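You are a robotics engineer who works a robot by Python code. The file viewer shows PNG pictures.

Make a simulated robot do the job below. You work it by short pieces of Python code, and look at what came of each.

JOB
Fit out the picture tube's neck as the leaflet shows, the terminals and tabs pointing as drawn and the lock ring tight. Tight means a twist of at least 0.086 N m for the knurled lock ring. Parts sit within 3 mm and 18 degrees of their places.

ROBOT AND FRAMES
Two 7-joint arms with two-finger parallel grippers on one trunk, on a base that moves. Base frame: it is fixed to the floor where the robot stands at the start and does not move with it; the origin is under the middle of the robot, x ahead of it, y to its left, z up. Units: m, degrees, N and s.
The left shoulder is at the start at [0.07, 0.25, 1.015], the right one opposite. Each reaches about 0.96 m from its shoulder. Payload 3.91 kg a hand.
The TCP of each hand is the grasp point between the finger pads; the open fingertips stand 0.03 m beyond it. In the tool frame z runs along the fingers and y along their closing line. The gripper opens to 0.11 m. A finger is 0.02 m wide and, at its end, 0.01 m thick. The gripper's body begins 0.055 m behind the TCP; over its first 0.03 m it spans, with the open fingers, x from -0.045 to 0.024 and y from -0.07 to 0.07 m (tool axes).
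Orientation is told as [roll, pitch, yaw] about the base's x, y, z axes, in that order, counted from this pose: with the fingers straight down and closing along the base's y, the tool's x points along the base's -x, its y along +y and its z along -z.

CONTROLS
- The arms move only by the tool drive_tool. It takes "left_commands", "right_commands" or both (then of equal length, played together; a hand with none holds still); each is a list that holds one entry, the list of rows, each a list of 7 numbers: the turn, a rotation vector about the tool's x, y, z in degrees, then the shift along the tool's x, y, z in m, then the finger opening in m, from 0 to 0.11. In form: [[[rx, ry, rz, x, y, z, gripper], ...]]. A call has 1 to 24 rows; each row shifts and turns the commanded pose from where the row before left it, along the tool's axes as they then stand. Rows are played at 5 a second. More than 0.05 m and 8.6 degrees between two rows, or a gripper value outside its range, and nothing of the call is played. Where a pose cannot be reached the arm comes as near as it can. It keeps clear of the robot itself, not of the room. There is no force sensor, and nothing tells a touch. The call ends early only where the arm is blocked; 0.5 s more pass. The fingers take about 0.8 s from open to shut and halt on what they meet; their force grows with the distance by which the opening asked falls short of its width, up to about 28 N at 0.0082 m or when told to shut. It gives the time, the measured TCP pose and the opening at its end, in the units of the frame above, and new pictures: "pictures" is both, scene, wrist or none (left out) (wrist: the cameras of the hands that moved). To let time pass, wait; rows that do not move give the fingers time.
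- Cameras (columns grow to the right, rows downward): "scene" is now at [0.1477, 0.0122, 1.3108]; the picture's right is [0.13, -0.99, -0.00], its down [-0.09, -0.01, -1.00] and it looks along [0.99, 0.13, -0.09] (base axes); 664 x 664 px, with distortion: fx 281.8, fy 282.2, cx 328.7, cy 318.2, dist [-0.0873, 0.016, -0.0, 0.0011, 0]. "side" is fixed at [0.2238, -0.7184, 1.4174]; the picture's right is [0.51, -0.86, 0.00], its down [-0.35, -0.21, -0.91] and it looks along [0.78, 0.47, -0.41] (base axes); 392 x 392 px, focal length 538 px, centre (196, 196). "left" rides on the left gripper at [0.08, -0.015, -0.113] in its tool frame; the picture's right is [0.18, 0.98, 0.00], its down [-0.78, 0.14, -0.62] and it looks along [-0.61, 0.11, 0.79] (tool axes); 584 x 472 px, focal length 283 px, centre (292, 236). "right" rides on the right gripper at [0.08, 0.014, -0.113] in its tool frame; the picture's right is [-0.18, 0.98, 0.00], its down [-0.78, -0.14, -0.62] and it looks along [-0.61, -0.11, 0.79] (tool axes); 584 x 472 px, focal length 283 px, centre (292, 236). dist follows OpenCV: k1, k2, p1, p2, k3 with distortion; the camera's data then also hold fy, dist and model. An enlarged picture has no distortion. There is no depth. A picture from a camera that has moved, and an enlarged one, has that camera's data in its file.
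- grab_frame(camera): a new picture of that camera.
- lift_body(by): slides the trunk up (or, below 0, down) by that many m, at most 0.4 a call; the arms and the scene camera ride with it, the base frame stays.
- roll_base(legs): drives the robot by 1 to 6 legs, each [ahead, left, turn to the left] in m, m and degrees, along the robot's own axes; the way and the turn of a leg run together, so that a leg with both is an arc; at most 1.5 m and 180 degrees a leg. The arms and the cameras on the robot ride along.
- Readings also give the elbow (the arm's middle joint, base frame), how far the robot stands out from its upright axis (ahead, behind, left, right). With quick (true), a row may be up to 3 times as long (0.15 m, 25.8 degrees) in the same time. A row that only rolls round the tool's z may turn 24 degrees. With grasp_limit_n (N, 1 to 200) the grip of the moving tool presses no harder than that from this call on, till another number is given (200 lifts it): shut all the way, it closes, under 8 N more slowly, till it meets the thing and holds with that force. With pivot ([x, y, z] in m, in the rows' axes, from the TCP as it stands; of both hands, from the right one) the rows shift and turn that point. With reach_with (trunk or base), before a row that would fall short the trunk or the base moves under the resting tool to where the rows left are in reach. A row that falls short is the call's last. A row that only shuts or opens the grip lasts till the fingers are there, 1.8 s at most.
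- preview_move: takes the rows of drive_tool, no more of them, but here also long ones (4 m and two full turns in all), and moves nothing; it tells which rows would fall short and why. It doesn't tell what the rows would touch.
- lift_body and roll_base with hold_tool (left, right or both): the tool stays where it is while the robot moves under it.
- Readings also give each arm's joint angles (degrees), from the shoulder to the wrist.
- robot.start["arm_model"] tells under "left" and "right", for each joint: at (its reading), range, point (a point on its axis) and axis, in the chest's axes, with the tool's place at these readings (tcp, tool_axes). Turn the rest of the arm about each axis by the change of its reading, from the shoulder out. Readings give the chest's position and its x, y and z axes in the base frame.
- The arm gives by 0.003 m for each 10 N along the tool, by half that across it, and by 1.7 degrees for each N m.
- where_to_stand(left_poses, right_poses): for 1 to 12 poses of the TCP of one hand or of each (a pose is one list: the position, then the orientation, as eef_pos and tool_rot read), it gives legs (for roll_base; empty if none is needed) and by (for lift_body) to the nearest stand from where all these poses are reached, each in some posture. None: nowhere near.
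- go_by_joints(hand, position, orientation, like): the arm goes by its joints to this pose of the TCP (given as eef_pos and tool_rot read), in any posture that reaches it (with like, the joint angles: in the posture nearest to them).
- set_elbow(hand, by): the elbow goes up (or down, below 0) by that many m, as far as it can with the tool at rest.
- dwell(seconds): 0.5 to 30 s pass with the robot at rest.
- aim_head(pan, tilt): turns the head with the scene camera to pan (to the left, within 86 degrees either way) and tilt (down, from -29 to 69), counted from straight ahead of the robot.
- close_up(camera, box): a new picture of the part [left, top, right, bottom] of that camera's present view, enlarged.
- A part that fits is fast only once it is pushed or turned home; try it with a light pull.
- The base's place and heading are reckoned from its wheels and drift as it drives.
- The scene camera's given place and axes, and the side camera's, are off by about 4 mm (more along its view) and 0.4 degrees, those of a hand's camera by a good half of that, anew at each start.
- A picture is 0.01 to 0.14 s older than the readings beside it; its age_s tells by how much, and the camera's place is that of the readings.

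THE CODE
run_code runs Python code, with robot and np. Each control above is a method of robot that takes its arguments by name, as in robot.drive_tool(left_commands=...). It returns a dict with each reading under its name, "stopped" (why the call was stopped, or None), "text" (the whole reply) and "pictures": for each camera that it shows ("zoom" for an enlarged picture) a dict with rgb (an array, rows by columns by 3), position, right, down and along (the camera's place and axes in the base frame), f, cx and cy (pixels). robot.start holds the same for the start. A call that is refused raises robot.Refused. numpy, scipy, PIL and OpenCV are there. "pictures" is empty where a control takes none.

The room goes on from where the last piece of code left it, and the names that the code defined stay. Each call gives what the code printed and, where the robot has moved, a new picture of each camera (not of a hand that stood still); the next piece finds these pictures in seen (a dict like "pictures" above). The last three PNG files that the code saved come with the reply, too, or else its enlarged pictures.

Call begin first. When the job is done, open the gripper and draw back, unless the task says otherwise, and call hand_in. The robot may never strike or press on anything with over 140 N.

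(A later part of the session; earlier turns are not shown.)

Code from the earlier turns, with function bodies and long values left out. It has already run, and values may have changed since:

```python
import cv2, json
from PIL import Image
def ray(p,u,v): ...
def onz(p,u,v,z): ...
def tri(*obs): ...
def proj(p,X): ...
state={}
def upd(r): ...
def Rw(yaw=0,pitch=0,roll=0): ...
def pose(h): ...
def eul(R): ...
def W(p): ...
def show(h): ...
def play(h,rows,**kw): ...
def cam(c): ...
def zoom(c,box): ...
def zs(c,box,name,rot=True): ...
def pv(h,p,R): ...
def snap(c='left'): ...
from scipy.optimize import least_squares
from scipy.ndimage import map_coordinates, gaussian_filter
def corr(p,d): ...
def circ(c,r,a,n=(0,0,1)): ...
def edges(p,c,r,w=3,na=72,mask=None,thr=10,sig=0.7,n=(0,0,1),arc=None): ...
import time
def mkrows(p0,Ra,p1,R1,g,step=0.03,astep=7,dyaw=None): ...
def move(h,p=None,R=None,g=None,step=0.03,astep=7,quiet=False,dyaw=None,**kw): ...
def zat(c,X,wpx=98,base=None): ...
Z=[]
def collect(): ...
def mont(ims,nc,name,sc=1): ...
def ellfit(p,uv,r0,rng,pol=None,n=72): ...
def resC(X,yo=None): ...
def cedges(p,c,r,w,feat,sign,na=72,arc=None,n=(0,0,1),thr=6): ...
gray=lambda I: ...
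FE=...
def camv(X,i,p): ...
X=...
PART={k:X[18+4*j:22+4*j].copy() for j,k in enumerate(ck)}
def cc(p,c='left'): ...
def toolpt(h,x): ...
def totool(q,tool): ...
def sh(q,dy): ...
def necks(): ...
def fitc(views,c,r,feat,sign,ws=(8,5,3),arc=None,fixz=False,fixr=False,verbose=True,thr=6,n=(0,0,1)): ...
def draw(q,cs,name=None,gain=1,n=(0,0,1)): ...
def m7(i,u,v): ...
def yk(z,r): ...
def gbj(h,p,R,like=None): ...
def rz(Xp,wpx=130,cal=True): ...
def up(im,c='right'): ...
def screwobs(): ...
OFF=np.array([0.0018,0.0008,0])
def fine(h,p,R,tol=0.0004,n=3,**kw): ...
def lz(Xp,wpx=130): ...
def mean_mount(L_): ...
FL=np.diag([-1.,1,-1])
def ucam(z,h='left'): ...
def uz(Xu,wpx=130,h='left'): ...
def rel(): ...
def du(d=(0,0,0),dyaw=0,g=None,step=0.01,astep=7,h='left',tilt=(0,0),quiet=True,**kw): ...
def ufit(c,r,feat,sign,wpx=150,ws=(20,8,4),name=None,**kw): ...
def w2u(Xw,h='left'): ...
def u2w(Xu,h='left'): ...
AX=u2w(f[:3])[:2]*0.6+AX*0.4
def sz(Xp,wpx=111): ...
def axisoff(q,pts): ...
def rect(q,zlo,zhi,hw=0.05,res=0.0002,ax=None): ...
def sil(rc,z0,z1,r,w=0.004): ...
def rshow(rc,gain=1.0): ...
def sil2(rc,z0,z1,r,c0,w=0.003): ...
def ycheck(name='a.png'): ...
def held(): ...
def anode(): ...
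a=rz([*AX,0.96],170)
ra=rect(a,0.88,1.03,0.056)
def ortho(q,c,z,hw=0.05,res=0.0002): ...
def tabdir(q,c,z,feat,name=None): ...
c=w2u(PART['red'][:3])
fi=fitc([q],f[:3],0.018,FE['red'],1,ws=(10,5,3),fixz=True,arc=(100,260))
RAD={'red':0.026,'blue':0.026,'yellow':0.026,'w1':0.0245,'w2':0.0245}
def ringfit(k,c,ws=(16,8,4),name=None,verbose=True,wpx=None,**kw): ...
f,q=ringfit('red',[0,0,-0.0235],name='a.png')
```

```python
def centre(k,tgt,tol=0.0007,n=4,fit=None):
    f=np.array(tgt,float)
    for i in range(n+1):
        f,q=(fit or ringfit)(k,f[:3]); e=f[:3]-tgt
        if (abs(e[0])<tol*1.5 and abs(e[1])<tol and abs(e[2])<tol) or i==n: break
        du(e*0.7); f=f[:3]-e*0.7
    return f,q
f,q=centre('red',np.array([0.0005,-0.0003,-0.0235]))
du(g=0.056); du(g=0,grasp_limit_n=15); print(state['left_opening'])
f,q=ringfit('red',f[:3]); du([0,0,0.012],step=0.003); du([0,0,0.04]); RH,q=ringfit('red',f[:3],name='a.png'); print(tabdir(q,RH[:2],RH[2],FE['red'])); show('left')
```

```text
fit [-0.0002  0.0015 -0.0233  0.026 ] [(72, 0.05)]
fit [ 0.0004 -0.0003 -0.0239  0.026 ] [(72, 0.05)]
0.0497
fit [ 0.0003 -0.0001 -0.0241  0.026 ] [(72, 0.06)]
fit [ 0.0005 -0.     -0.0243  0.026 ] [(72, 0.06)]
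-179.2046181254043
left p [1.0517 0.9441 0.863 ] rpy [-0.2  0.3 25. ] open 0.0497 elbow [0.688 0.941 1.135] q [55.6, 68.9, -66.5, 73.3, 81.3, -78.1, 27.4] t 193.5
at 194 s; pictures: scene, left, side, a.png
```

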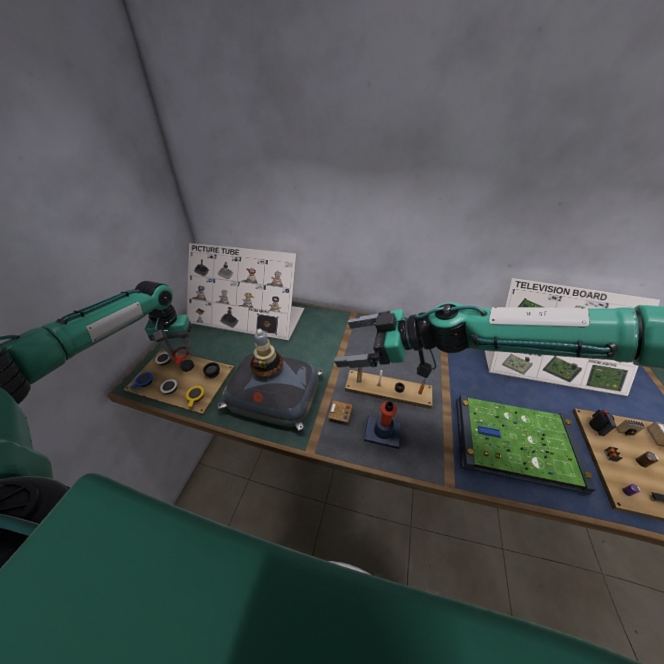

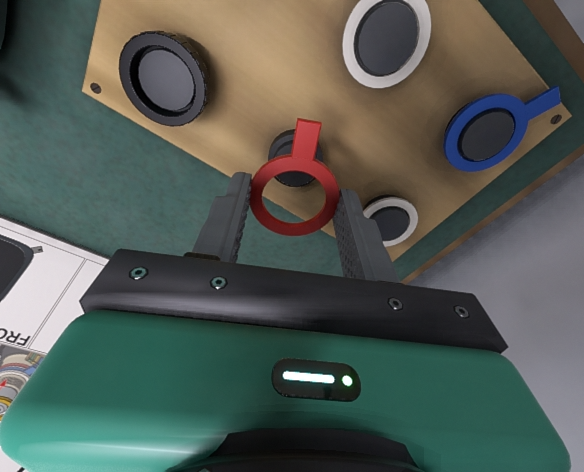

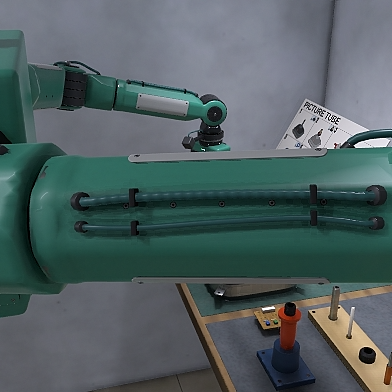

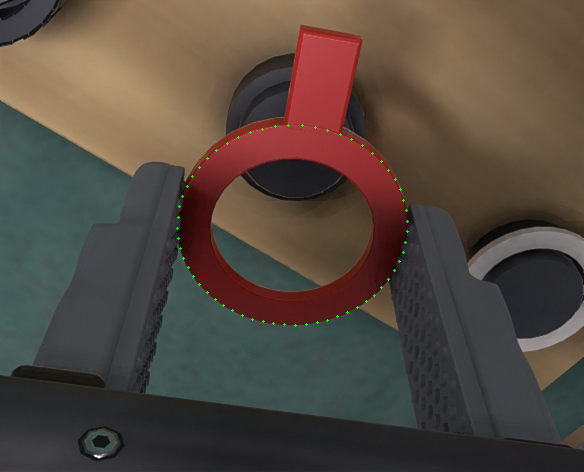

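```python
AX=np.array([1.0407,0.6356])
def neckfit(zb=0.944,rb=0.026,feat=gray,sign=0,name=None,c=None,verbose=True,arcs=((120,160),(200,240))):
    """spigot top centre in U; uses spigot's flat top + near arc of collar/top ring at height zb"""
    c=w2u([*AX,1.0171]) if c is None else np.array(c,float); dz=zb-1.0171
    q1=uz(c,98); q2=uz(c+[-0.015,0,dz],150); x=c.copy()
    f=fitc([q1],x,0.005,gray,-1,ws=(14,7,4),fixz=True,fixr=True,verbose=False,thr=3); x=f[:3]
    for w in(10,5,3):
        e1=cedges(q1,x,0.005,max(3,w//2),gray,-1,thr=3)
        e2=np.vstack([cedges(q2,x+[0,0,dz],rb,w,feat,sign,arc=a,na=25,thr=4) for a in arcs])
        def rs(y,per=False):
            o=[((proj(q,circ(y+[0,0,d],r,e[:,0]))-e[:,1:3])*e[:,3:5]).sum(1)/q['f']*np.dot(y+[0,0,d]-q['position'],q['along'])*1000 for q,e,d,r in((q1,e1,0,0.005),(q2,e2,dz,rb))]
            return o if per else np.concatenate(o+[[(y[2]-c[2])*200]])
        x=least_squares(rs,x,loss='cauchy',f_scale=0.15,x_scale=0.001).x
    if verbose: print('neck U',(x*1000).round(2),'from readings',(c*1000).round(1),[(len(a),round(float(np.median(abs(a))),2)) for a in rs(x,True) if len(a)])
    ims=[draw(q1,[np.r_[x,0.005]]),draw(q2,[np.r_[x+[0,0,dz],rb]])]
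    return x,ims
def rview(zc=0.975,hw=0.056):
    a=rz([*AX,zc],150); return rect(a,0.92,1.045,hw)
move('left',[1.05,0.88,1.075],Rw(0),step=0.025)
move('left',[*AX,1.075],Rw(-90.2),step=0.025)
du([0,0,-0.02],step=0.005)
x,ims=neckfit(); RH,q=ringfit('red',RH[:3]); mont(ims+[rshow(rview())],3,'a.png')
```

```text
left p [1.0488 0.8799 1.0737] rpy [ 0.1 -0.3 -0.3] open 0.0497 elbow [0.689 0.944 1.19 ] q [72.0, 71.7, -60.4, 88.2, 83.6, -101.9, 13.6] t 195.8
left p [1.0441 0.6382 1.0743] rpy [ -0.4   0.2 -90.2] open 0.0497 elbow [0.786 0.892 1.176] q [77.5, 55.4, -66.5, 106.4, 86.7, -104.8, -41.5] t 198.8
neck U [  3.28  -1.79 -40.35] from readings [  2.3  -2.  -38.2] [(42, 0.09), (36, 0.09)]
fit [ 0.0008  0.     -0.0246  0.026 ] [(72, 0.06)]
at 200 s; pictures: scene, left, side, a.png
```

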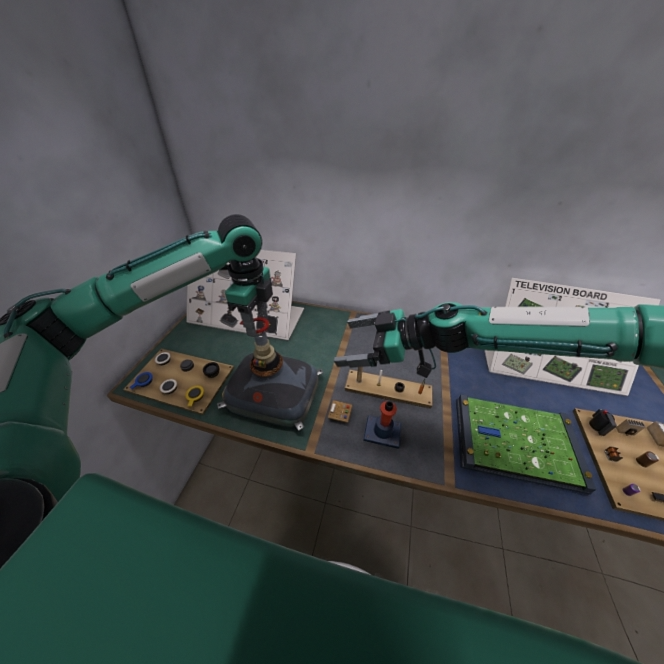

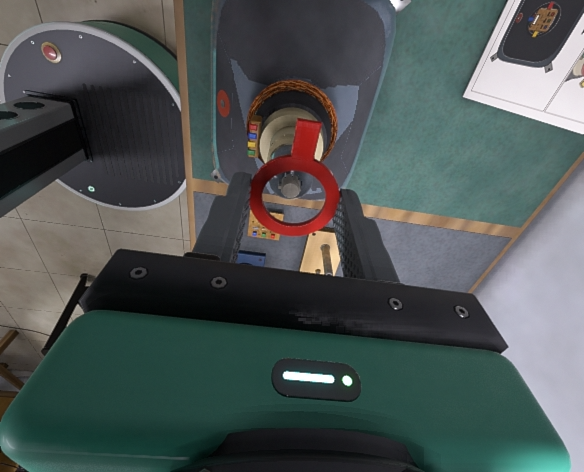

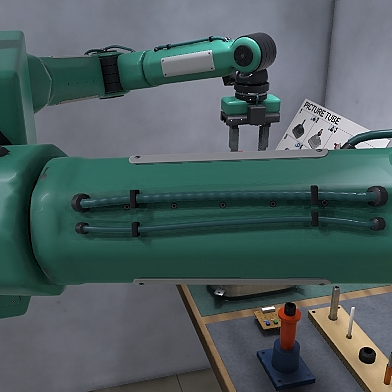

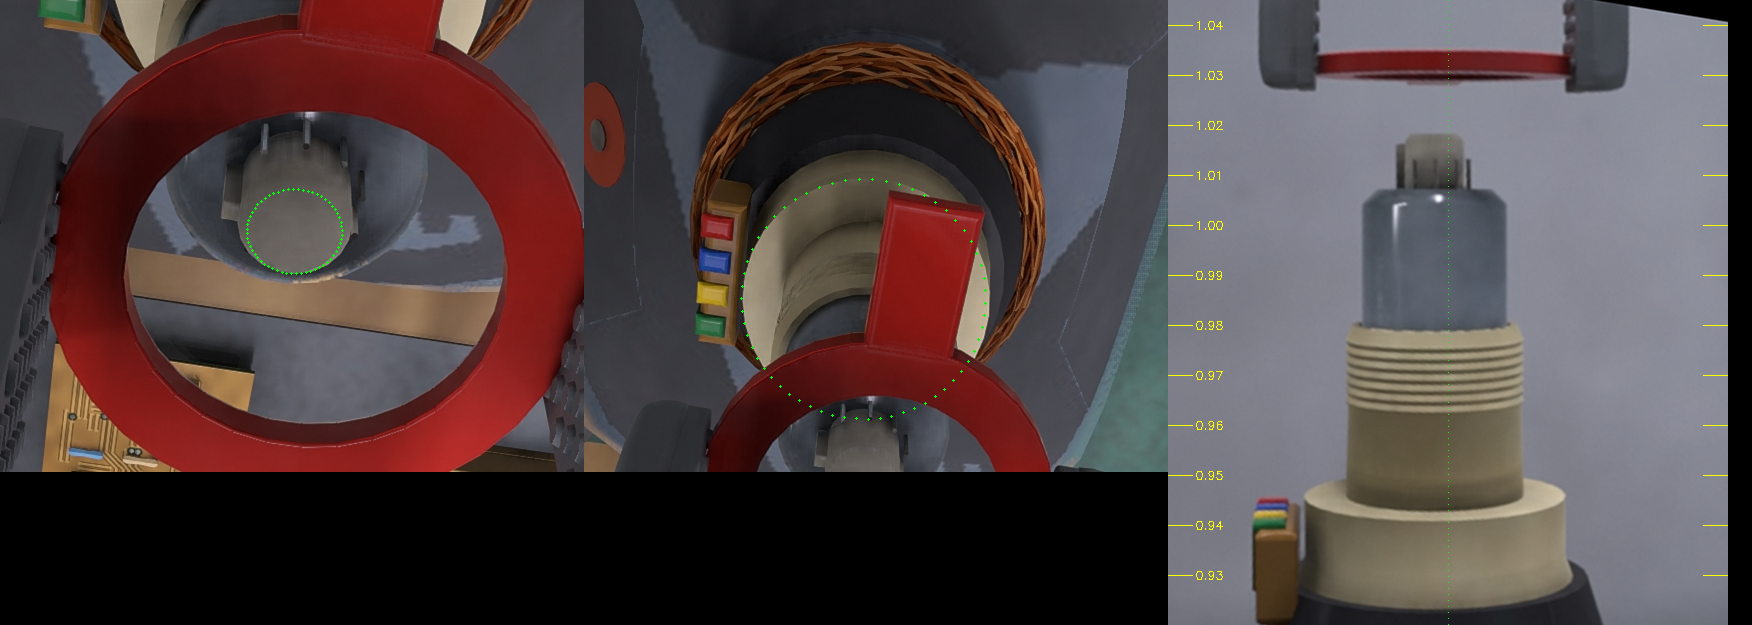

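```python
def level():
    p,R=pose('left'); up_=FL@R.T@np.array([0,0,1.]); t=np.degrees([-up_[1],up_[0]]); return t
print(level())
du([x[0]-RH[0],x[1]-RH[1],-0.008],tilt=level()*0.8,step=0.004); 
x,ims=neckfit(); 
du([x[0]-RH[0],x[1]-RH[1],0] if np.linalg.norm(x[:2]-RH[:2])>0.0012 else [0,0,0])
du([0,0,(x[2]-0.039+0.004)-(RH[2]-0.004)],step=0.005); show('left')
x,ims=neckfit(); RH,q=ringfit('red',RH[:3]); mont(ims+[rshow(rview())],3,'a.png')
```

```text
[ 0.4 -0.1]
neck U [ -0.09   0.15 -31.65] from readings [ -1.3  -0.1 -30.6] [(31, 0.07), (46, 0.05)]
left p [1.0396 0.633  1.0091] rpy [  0.1   0.3 -90. ] open 0.0497 elbow [0.78  0.894 1.149] q [71.3, 55.9, -68.6, 107.8, 81.4, -98.6, -41.2] t 203.0
neck U [-5.52  0.79  9.32] from readings [-2.7  1.2  8. ] [(16, 0.07), (27, 0.22)]
fit [ 0.0007 -0.     -0.0245  0.026 ] [(63, 0.11)]
at 203 s; pictures: scene, left, side, a.png
```

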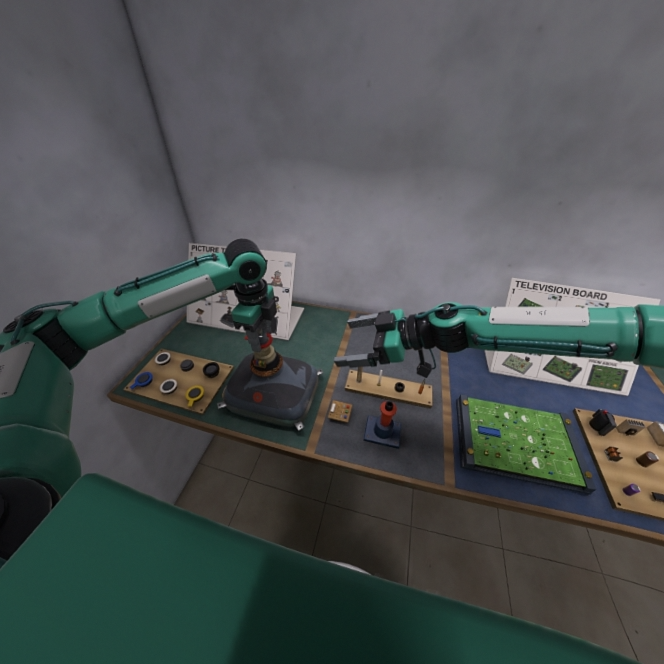

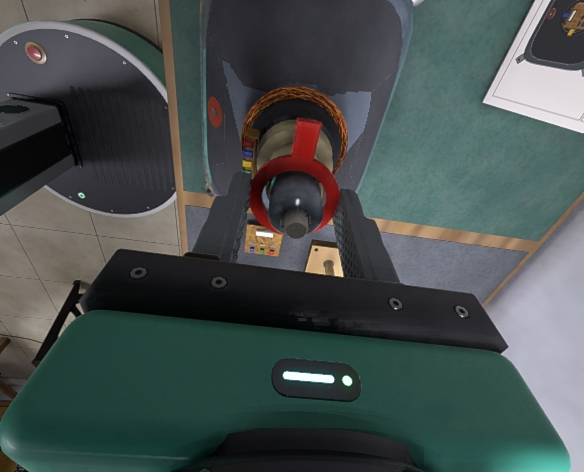

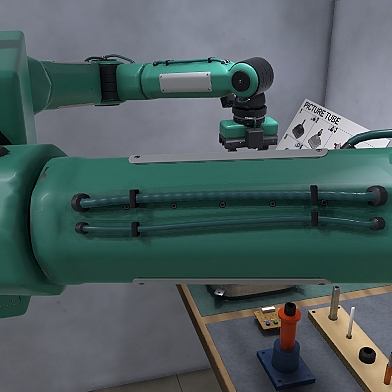

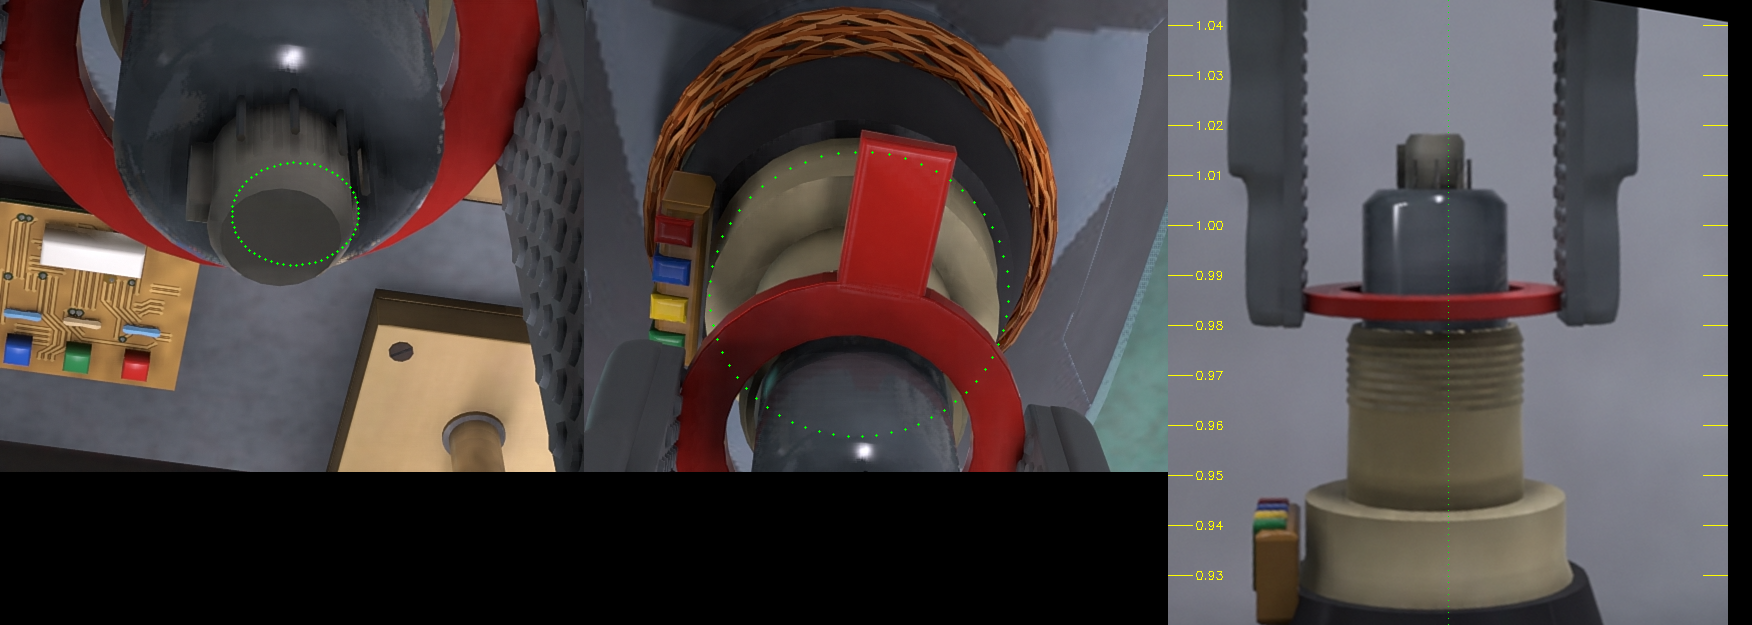

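```python
from scipy.optimize import minimize
def grads(q,sig):
    key='g%s'%sig
    if key not in q:
        I=np.log(q['rgb'].astype(float)+25); q[key]=(gaussian_filter(I,(sig,sig,0),order=(0,1,0)),gaussian_filter(I,(sig,sig,0),order=(1,0,0)))
    return q[key]
def score(q,c,r,a,sig=1.5,cap=0.03):
    gx,gy=grads(q,sig); uv=proj(q,circ(c,r,a)); tg=proj(q,circ(c,r,a+1e-3))-uv; tg/=np.linalg.norm(tg,axis=1)[:,None]
    co=[uv[:,1]-.5,uv[:,0]-.5]; g=np.stack([map_coordinates(gx[...,k],co,order=1)*tg[:,1]-map_coordinates(gy[...,k],co,order=1)*tg[:,0] for k in range(3)],1)
    return np.mean(np.tanh(np.linalg.norm(g,axis=1)/(cap*1.5/sig)))
def gridfit(items,c,rng=0.005,zr=0.002,zw=0.02):
    """items: (q, offset, r, angles)"""
    def S(x,sig): return sum(score(q,x+np.array(o),r,a,sig) for q,o,r,a in items)
    g=np.arange(-rng,rng+1e-9,0.0005); cand=[]
    for dx in g:
        for dy in g: x=c+[dx,dy,0]; cand.append((S(x,3),x))
    cand.sort(key=lambda t:-t[0]); res=[]
    for s_,x in cand[:5]:
        for sig in(3,1.5):
            o=minimize(lambda y:-S(y/1000,sig)+zw*((y[2]/1000-c[2])/zr)**2,x*1000,method='Nelder-Mead',options=dict(xatol=0.01,fatol=1e-4,initial_simplex=x*1000+np.vstack([np.zeros(3),np.eye(3)*0.3])));x=o.x/1000
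        res.append((-o.fun,x))
    res.sort(key=lambda t:-t[0]); x=res[0][1]
    return x,[round(float(score(q,x+np.array(o),r,a)),2) for q,o,r,a in items]
A_FULL=np.radians(np.arange(0,360,6.)); A_NEAR=np.radians(np.r_[np.arange(115,160,2.),np.arange(202,245,2.)])
def neckfit(zb=0.944,rb=0.026,c=None,verbose=True,rng=0.004):
    c=w2u([*AX,1.0171]) if c is None else np.array(c,float); dz=zb-1.0171
    q1=uz(c,98); q2=uz(c+[-0.015,0,dz],150)
    x,sc=gridfit([(q1,[0,0,0],0.005,A_FULL),(q2,[0,0,dz],rb,A_NEAR)],c,rng)
    if verbose: print('neck U',(x*1000).round(2),'from readings',(c*1000).round(1),sc)
    return x,[draw(q1,[np.r_[x,0.005]],gain=1.3),draw(q2,[np.r_[x+[0,0,dz],rb]])]
t0=time.time(); x,ims=neckfit(); print(time.time()-t0); mont(ims,3,'a.png')
```

```text
neck U [-1.04  0.46  6.71] from readings [-2.7  1.2  8. ] [0.98, 0.76]
4.15630316734314
at 203 s; pictures: a.png
```

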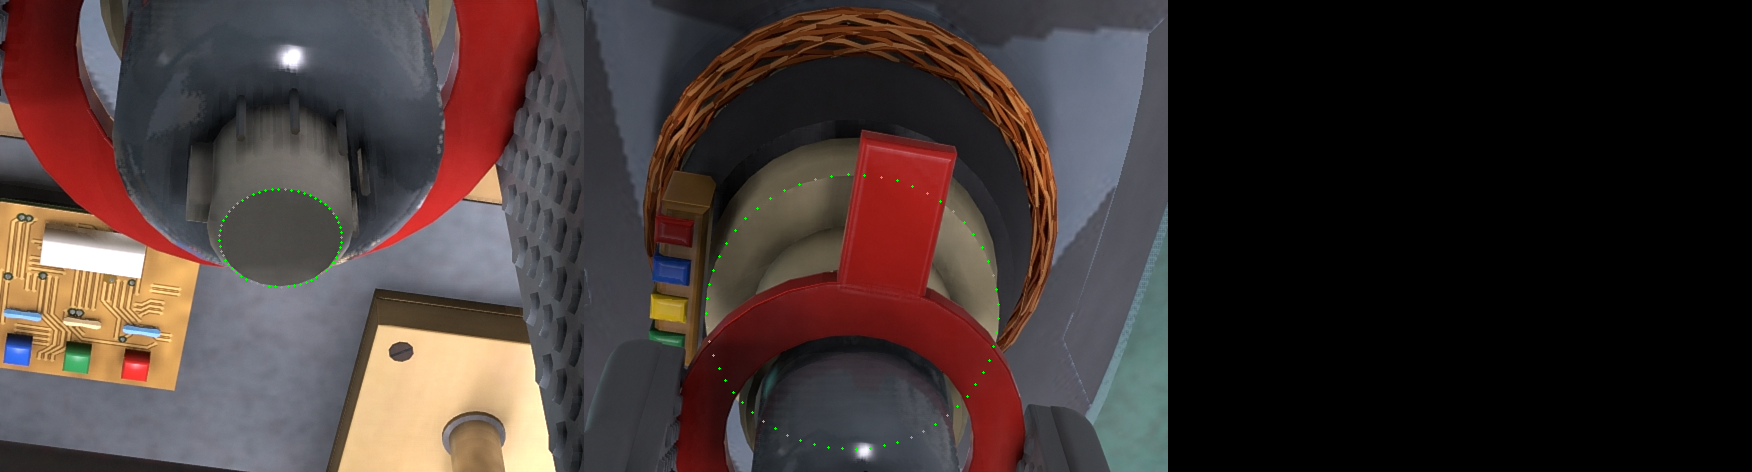

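```python
def align(tgt,zb,rb,x=None,tol=0.0005,n=5):
    for i in range(n+1):
        x,ims=neckfit(zb,rb,c=x,rng=0.003); e=x[:2]-tgt[:2]
        if np.linalg.norm(e)<tol or i==n: break
        du([*(e*0.7),0]); x=x-np.r_[e*0.7,0]
    return x,ims
x,ims=align(np.r_[0.0006,0],0.944,0.026,x)
if np.linalg.norm(x[:2]-[0.0006,0])<0.0007:
    du([0,0,-0.008],step=0.001); show('left')
    x,ims=neckfit(c=x+[0,0,0.008]); f,q=ringfit('red',RH[:3])
mont(ims+[rshow(rview())],3,'a.png')
```

```text
neck U [-0.99  0.49  6.57] from readings [-1.   0.5  6.7] [0.98, 0.82]
neck U [-0.16 -0.49  6.43] from readings [0.1 0.1 6.6] [0.98, 0.8]
neck U [1.06 0.51 5.62] from readings [ 0.4 -0.1  6.4] [0.96, 0.83]
neck U [0.87 0.14 6.73] from readings [0.7 0.2 5.6] [0.98, 0.8]
left p [1.0398 0.633  1.    ] rpy [  0.1   0.3 -90. ] open 0.0497 elbow [0.779 0.897 1.146] q [70.5, 56.0, -68.8, 107.6, 80.7, -97.8, -41.5] t 206.7
neck U [ 0.09  0.06 15.22] from readings [ 0.9  0.1 14.7] [1.0, 0.8]
fit [ 0.0008 -0.     -0.0246  0.026 ] [(45, 0.12)]
at 207 s; pictures: scene, left, side, a.png
```

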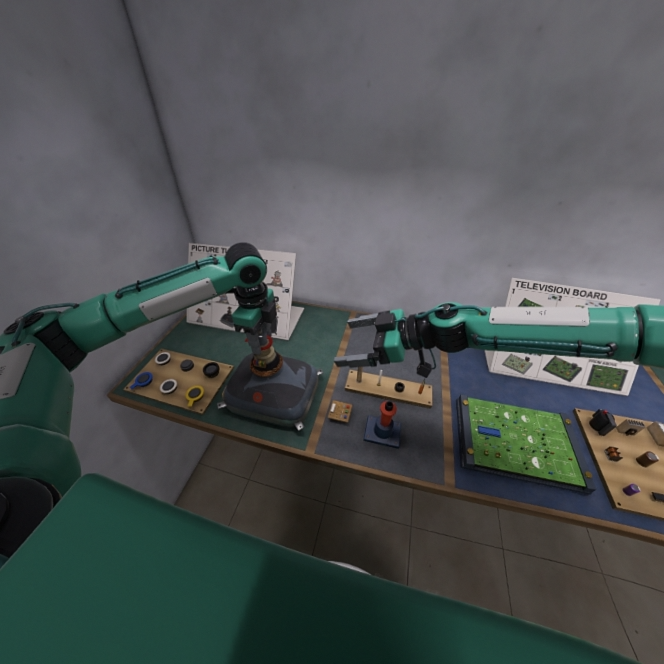

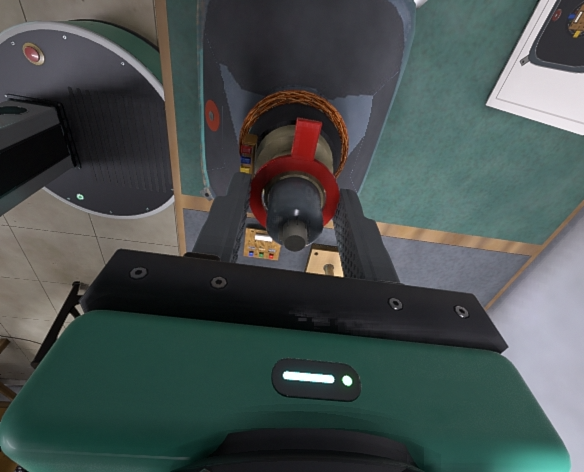

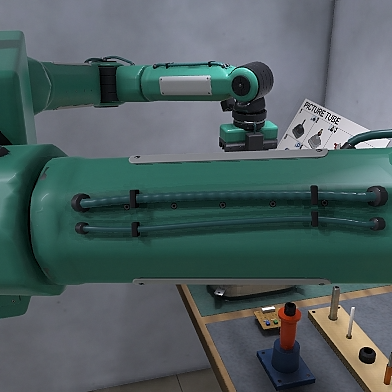

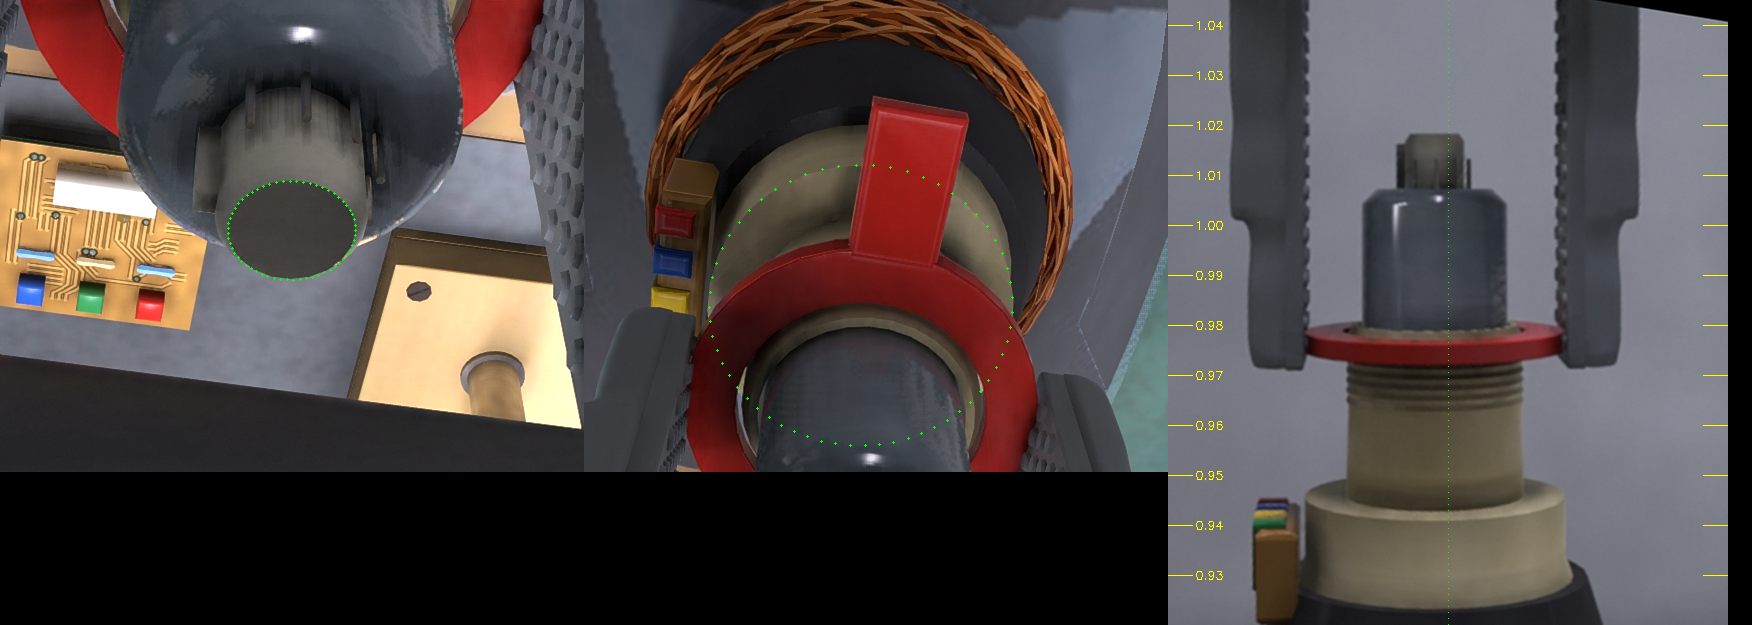

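```python
du([-0.0002,0,-0.013],step=0.002); f,q=ringfit('red',RH[:3]); show('left')
du([0,0,-0.013],step=0.002); f,q=ringfit('red',RH[:3]); show('left')
mont([draw(q,[f]),rshow(rview())],2,'a.png')
```

```text
fit [ 0.0007 -0.     -0.0245  0.026 ] [(43, 0.06)]
left p [1.0396 0.6335 0.986 ] rpy [  0.1   0.3 -90. ] open 0.0497 elbow [0.778 0.896 1.143] q [71.7, 56.3, -71.5, 107.4, 80.9, -96.0, -41.4] t 208.5
fit [ 0.0009  0.     -0.0247  0.026 ] [(36, 0.13)]
left p [1.0391 0.6338 0.9754] rpy [  0.2   0.3 -90. ] open 0.0496 elbow [0.776 0.896 1.14 ] q [70.5, 56.3, -71.9, 107.3, 79.9, -94.7, -41.6] t 210.1
at 210 s; pictures: scene, left, side, a.png
```

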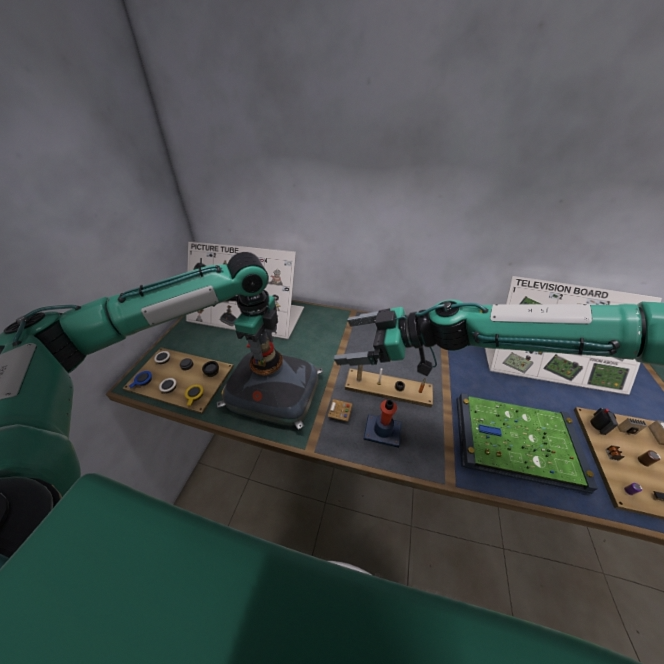

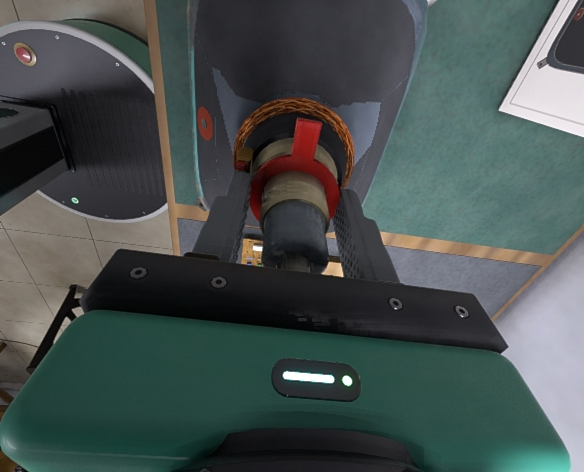

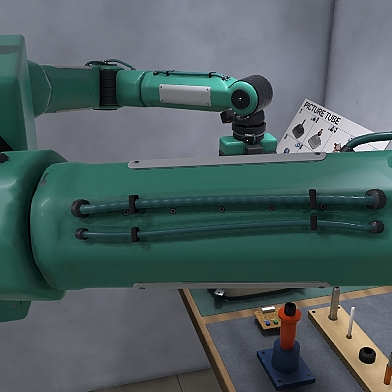

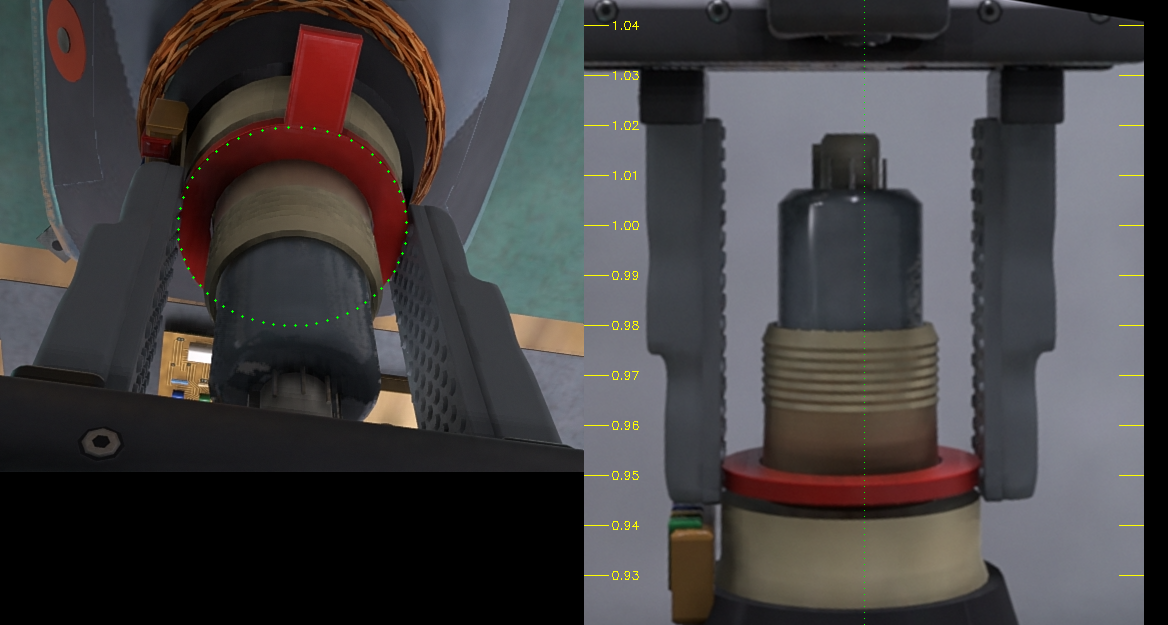

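```python
du([0,0,-0.001]); du(g=0.056); du(g=0.066); du([0,0,0.10],step=0.015); show('left')
def topview(zb,k=None):
    c=w2u([*AX,zb]); q=uz(c,170); x,ims=neckfit(zb,0.026 if k not in('w1','w2') else 0.0245)
    if k in('red','blue','yellow'): print(k,'tab world',tabdir(q,x[:2],x[2]+zb-1.0171,FE[k])+eul(pose('left')[1])[2])
    return q['rgb']
mont([topview(0.948,'red'),rshow(rview())],2,'a.png')
```

```text
left p [1.0384 0.6345 1.0721] rpy [  0.    0.2 -90. ] open 0.0657 elbow [0.788 0.892 1.169] q [78.1, 55.6, -66.7, 107.2, 87.2, -104.7, -40.5] t 213.9
neck U [  0.15   0.27 -55.97] from readings [ -0.9   2.3 -55. ] [0.95, 1.0]
red tab world -269.619291615305
at 214 s; pictures: scene, left, side, a.png
```

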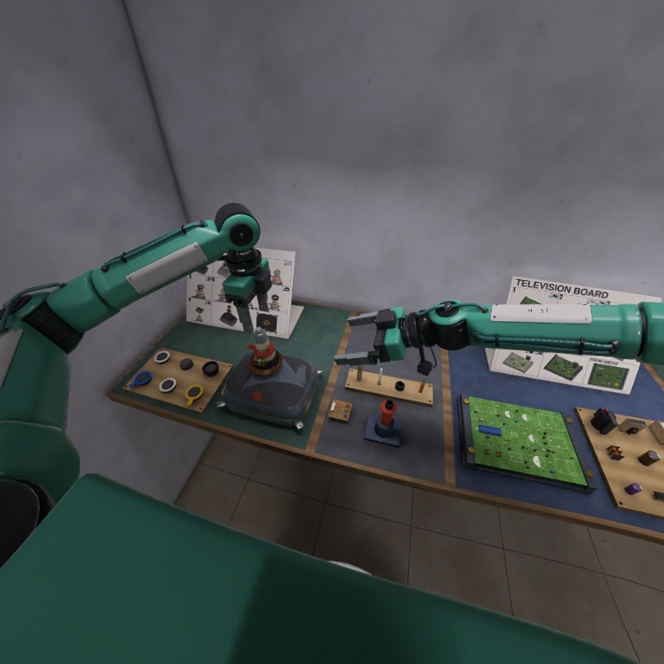

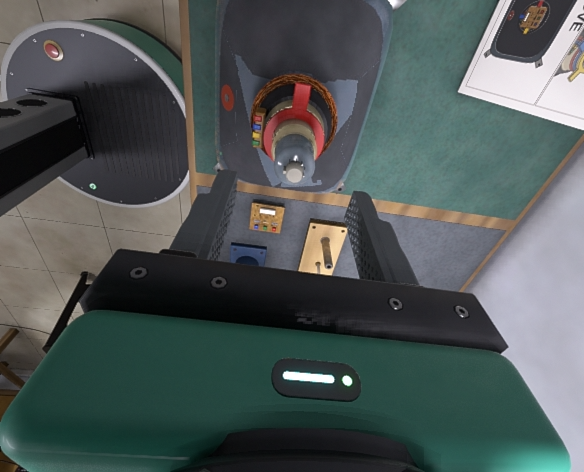

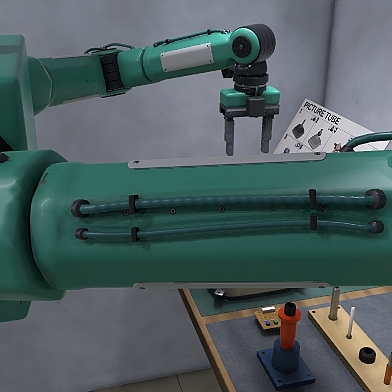

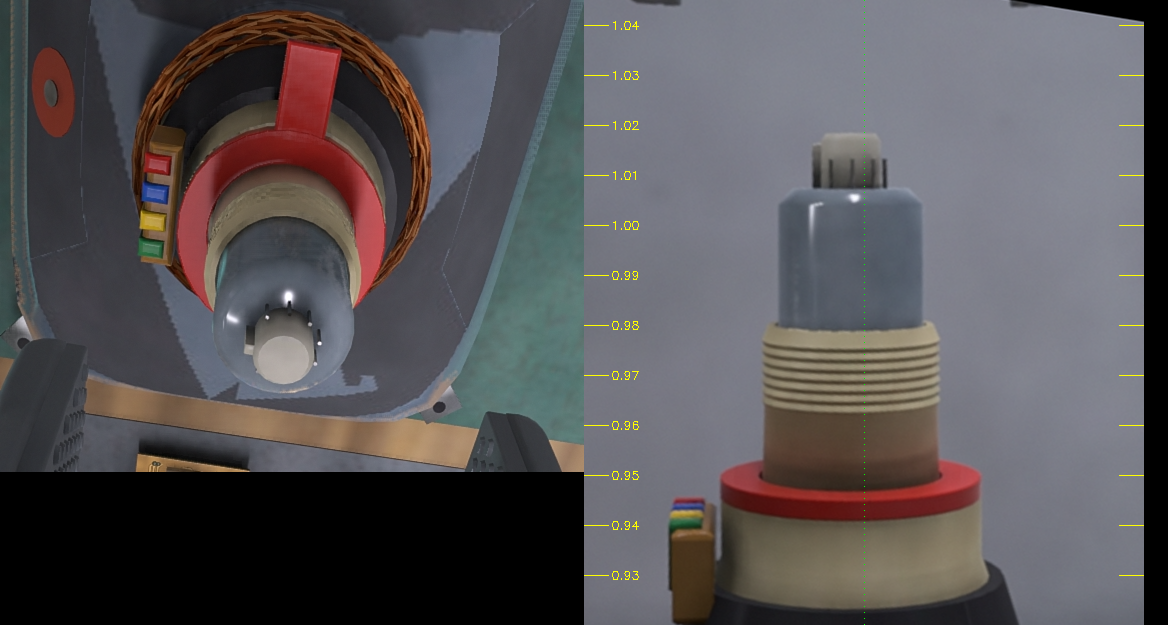

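```python
def approach(k,yaw,ztop,g=0.066):
    move('left',[1.02,0.87,1.07],Rw(yaw),g=g)
    move('left',np.r_[PART[k][:2],0.86],Rw(yaw))
    f,q=ringfit(k,w2u(PART[k][:3]))
    du([f[0],f[1],f[2]+0.04],tilt=level()*0.8); f,q=ringfit(k,[0,0,-0.04])
    du([f[0]-0.0005,f[1]+0.0003,f[2]-ztop],step=0.004)
    f,q=centre(k,np.array([0.0005,-0.0002,ztop])); show('left'); draw(q,[f],'a.png'); return f
def take(k,f,force=15):
    du(g=2*RAD[k]+0.004); du(g=0,grasp_limit_n=force); print('opening',state['left_opening'])
    f,q=ringfit(k,f[:3]); du([0,0,0.012],step=0.003); du([0,0,0.04]); f,q=ringfit(k,f[:3],name='a.png'); show('left')
    td=tabdir(q,f[:2],f[2],FE[k]) if k in('red','blue','yellow') else None; print('tab',td)
    return f,td
f=approach('w1',0,-0.025)
```

```text
left p [1.0215 0.8698 1.0704] rpy [-0.1 -0.3 -0.2] open 0.0657 elbow [0.661 0.959 1.191] q [72.6, 75.7, -62.1, 94.4, 86.4, -100.9, 16.9] t 217.1
left p [0.963  0.9433 0.8554] rpy [-0.2 -0.1 -0.2] open 0.0657 elbow [0.611 0.963 1.18 ] q [55.6, 82.2, -76.0, 89.4, 85.6, -69.6, 6.8] t 219.7
fit [-0.0009  0.0005 -0.0714  0.0245] [(72, 0.05)]
fit [ 0.001  -0.0018 -0.0425  0.0245] [(72, 0.06)]
fit [-0.0001 -0.0001 -0.0255  0.0245] [(72, 0.05)]
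left p [0.962  0.9443 0.8107] rpy [-0.2 -0.1 -0.2] open 0.0657 elbow [0.621 0.961 1.163] q [52.0, 79.5, -77.3, 86.0, 84.7, -64.6, 6.3] t 222.3
at 222 s; pictures: scene, left, side, a.png
```

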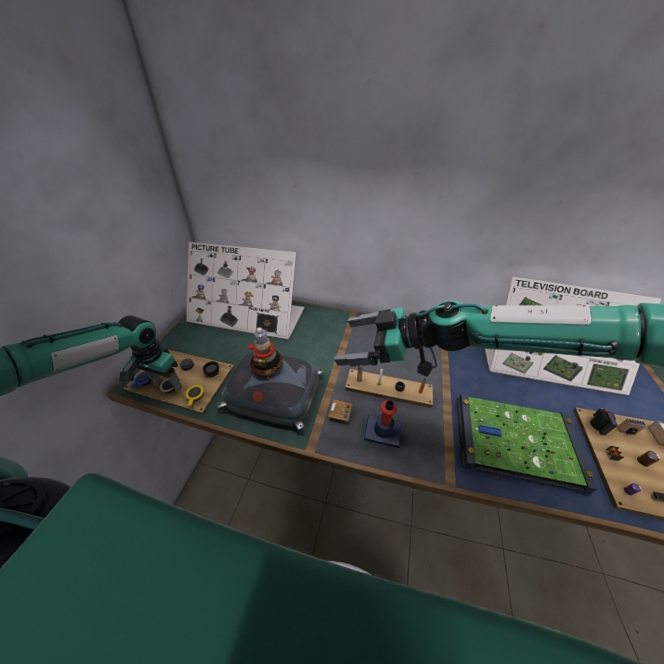

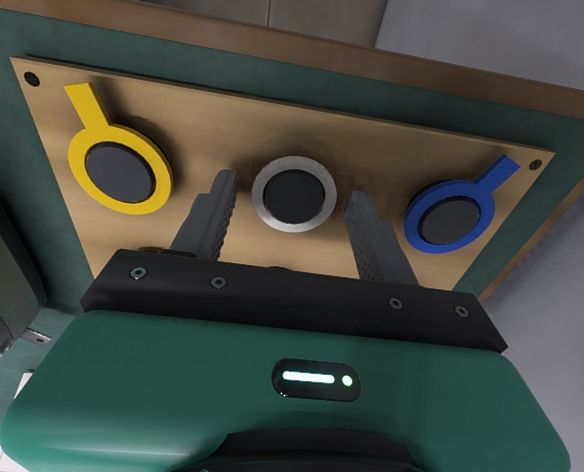

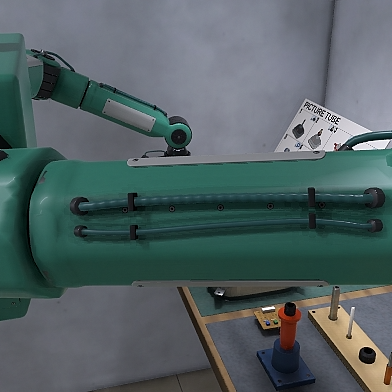

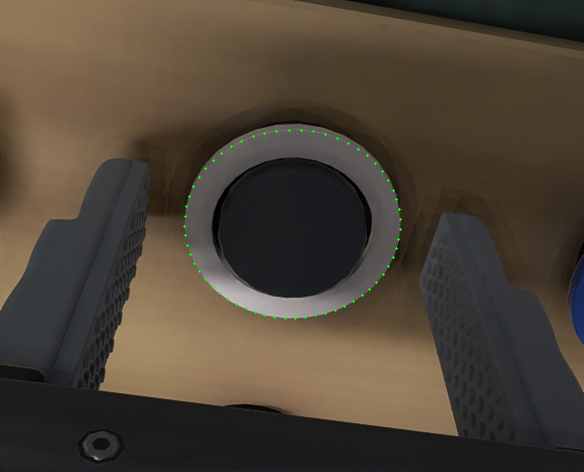

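```python
RH,td=take('w1',f)
def bring(k,RH,yaw,zb,rb,th):
    p,R=pose('left'); y0=eul(R)[2]
    move('left',[1.02,0.87,1.075],Rw(y0*0.5+yaw*0.2),step=0.025)
    move('left',[*AX,1.075],Rw(yaw),step=0.025)
    du([0,0,-0.022],tilt=level()*0.8,step=0.005)
    x,ims=neckfit(zb,rb,rng=0.005); e=x[:2]-RH[:2]
    du([*e,-0.008],tilt=level()*0.7,step=0.004)
    x,ims=neckfit(zb,rb,c=x-np.r_[e,-0.008]); e=x[:2]-RH[:2]
    assert np.linalg.norm(e)<0.0022
    d=(x[2]-0.039+0.0035)-(RH[2]-th)
    du([*(e*0.6),d],step=0.005); show('left')
    x,ims=align(RH[:2],zb,rb,x-np.r_[e*0.6,d]); f,q=ringfit(k,RH[:3])
    mont(ims+[rshow(rview())],3,'b.png'); return x
assert abs(RH[2]+0.0255)<0.002 and state['left_opening']>0.044
x=bring('w1',RH,-90,0.948,0.026,0.003)
```

```text
opening 0.0468
fit [ 0.0004 -0.0001 -0.026   0.0245] [(61, 0.06)]
fit [ 0.0006 -0.0002 -0.0262  0.0245] [(47, 0.06)]
left p [0.9646 0.9439 0.8606] rpy [-0.1  0.2  0.1] open 0.0468 elbow [0.61  0.964 1.176] q [54.9, 82.1, -74.2, 89.4, 85.4, -71.0, 7.1] t 226.3
tab None
left p [1.0177 0.8705 1.0761] rpy [  0.    0.2 -17.7] open 0.0468 elbow [0.662 0.955 1.193] q [72.0, 75.5, -60.6, 94.5, 86.4, -102.2, -0.8] t 229.3
left p [1.0397 0.6341 1.0709] rpy [  0.2   0.1 -90. ] open 0.0468 elbow [0.787 0.895 1.173] q [77.7, 55.7, -66.8, 107.6, 86.7, -104.2, -40.6] t 232.1
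neck U [  0.31   0.42 -34.  ] from readings [  0.1   2.9 -33.3] [0.61, 0.99]
neck U [ -0.4   -0.71 -25.58] from readings [  0.6  -0.2 -26. ] [0.63, 1.0]
left p [1.04   0.6347 1.0111] rpy [ -0.1  -0.1 -90.4] open 0.0468 elbow [0.775 0.897 1.148] q [72.1, 56.3, -68.7, 107.6, 82.3, -98.7, -41.9] t 236.0
neck U [ 0.83 -0.06  3.69] from readings [ 0.2 -0.4  6.3] [0.9, 0.99]
fit [ 0.0003 -0.0001 -0.0257  0.0245] [(50, 0.06)]
at 236 s; pictures: scene, left, side, a.png, b.png
```

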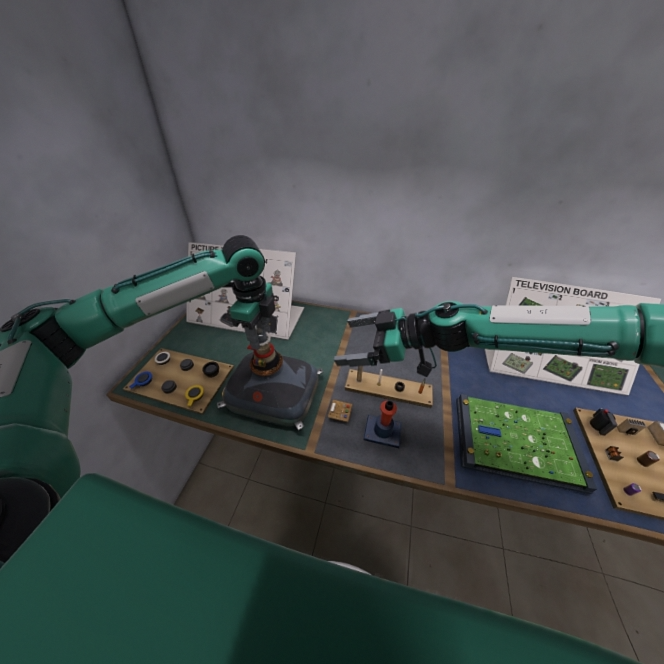

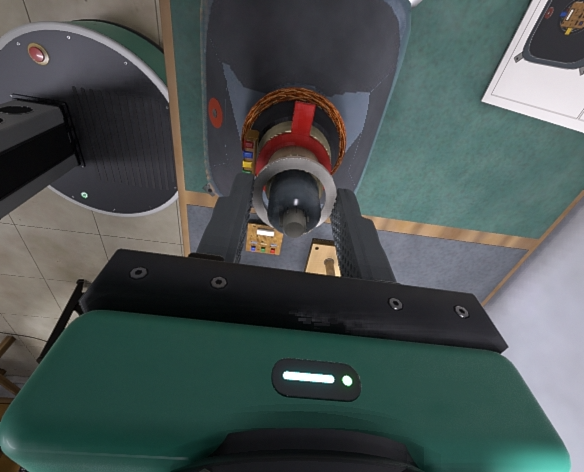

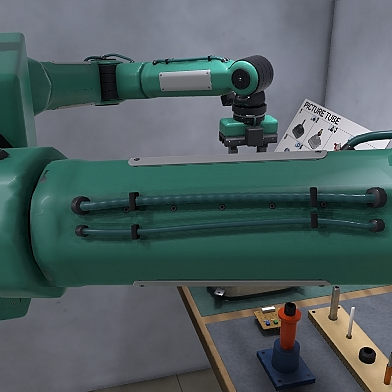

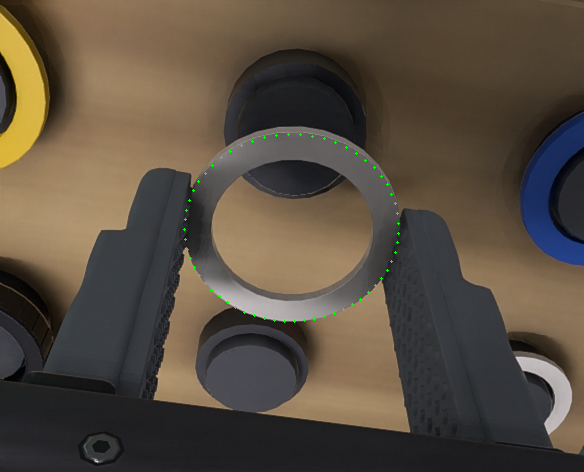

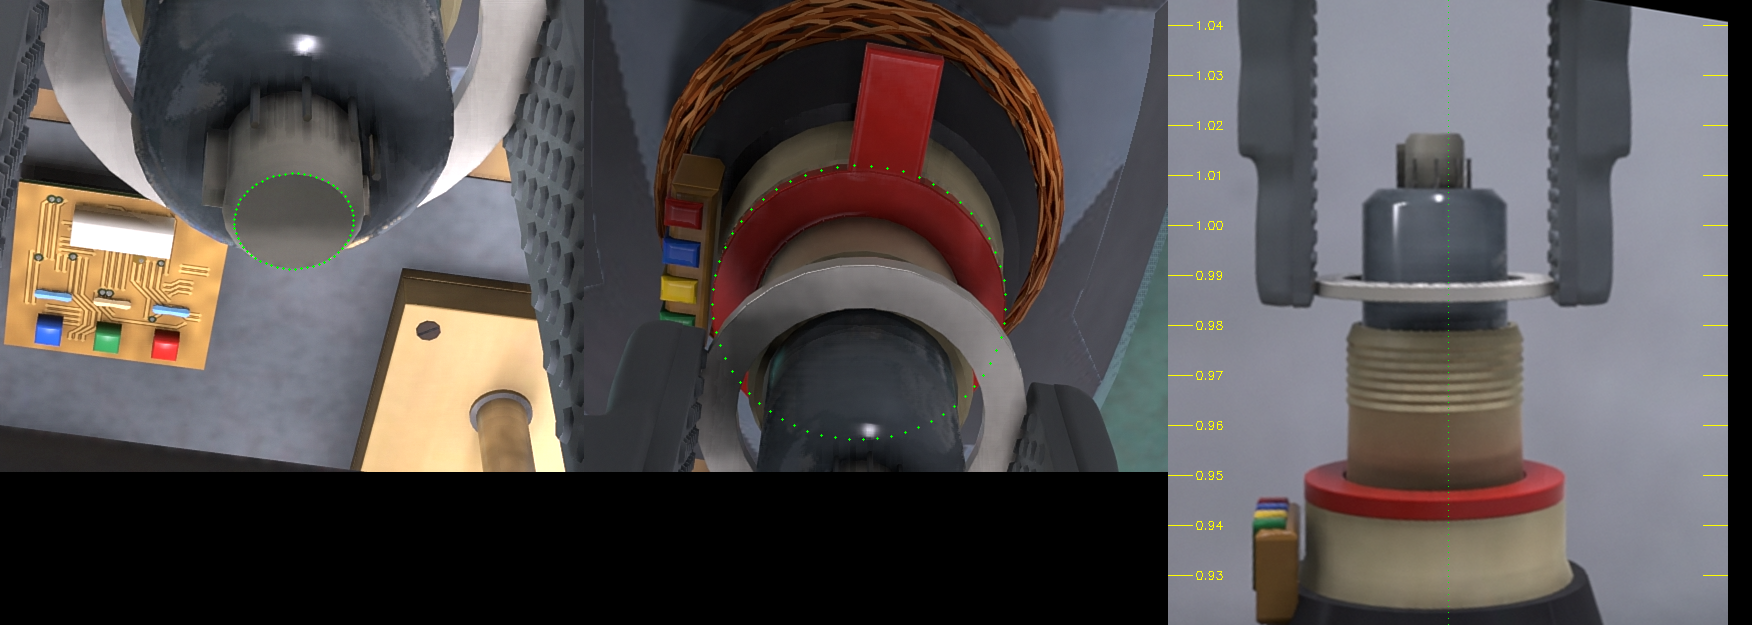

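```python
x,ims=neckfit(0.944,0.026); 
du([0,0,-0.003],step=0.001)
x,ims=align(np.r_[0.0004,-0.0001],0.944,0.026,x+[0,0,0.003])
def thread_on(k,RH,x,th):
    d=(x[2]-0.039-0.005)-(RH[2]-th)
    du([0,0,d],step=0.001); show('left')
    x,ims=neckfit(0.944,0.026,c=x-[0,0,d],rng=0.002); f,q=ringfit(k,RH[:3]); mont(ims+[rshow(rview())],3,'b.png'); return x
x=thread_on('w1',RH,x,0.003)
```

```text
neck U [-5.3  -1.36  6.45] from readings [-0.9  0.7  6. ] [0.63, 0.99]
neck U [-4.92 -1.8   8.81] from readings [-5.3 -1.4  9.5] [0.56, 0.99]
neck U [-2.37 -0.56  8.04] from readings [-1.2 -0.6  8.8] [0.6, 1.0]
neck U [-2.27 -0.68  6.74] from readings [-0.4 -0.2  8. ] [0.63, 1.0]
neck U [-1.72 -0.77  5.01] from readings [-0.4 -0.3  6.7] [0.7, 1.0]
neck U [ 0.2  -0.6   3.16] from readings [-0.2 -0.3  5. ] [0.71, 1.0]
neck U [ 0.52 -0.44  2.44] from readings [ 0.3 -0.3  3.2] [0.66, 1.0]
left p [1.0392 0.6424 1.0038] rpy [  0.8  -0.5 -90.4] open 0.047 elbow [0.769 0.903 1.146] q [70.7, 57.7, -68.4, 107.8, 81.6, -96.8, -43.2] t 242.8
neck U [ 0.65 -1.11 11.82] from readings [ 0.5 -0.4 14.8] [0.62, 1.0]
fit [ 0.0069  0.0002 -0.0269  0.0245] [(40, 0.06)]
at 243 s; pictures: scene, left, side, b.png
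```

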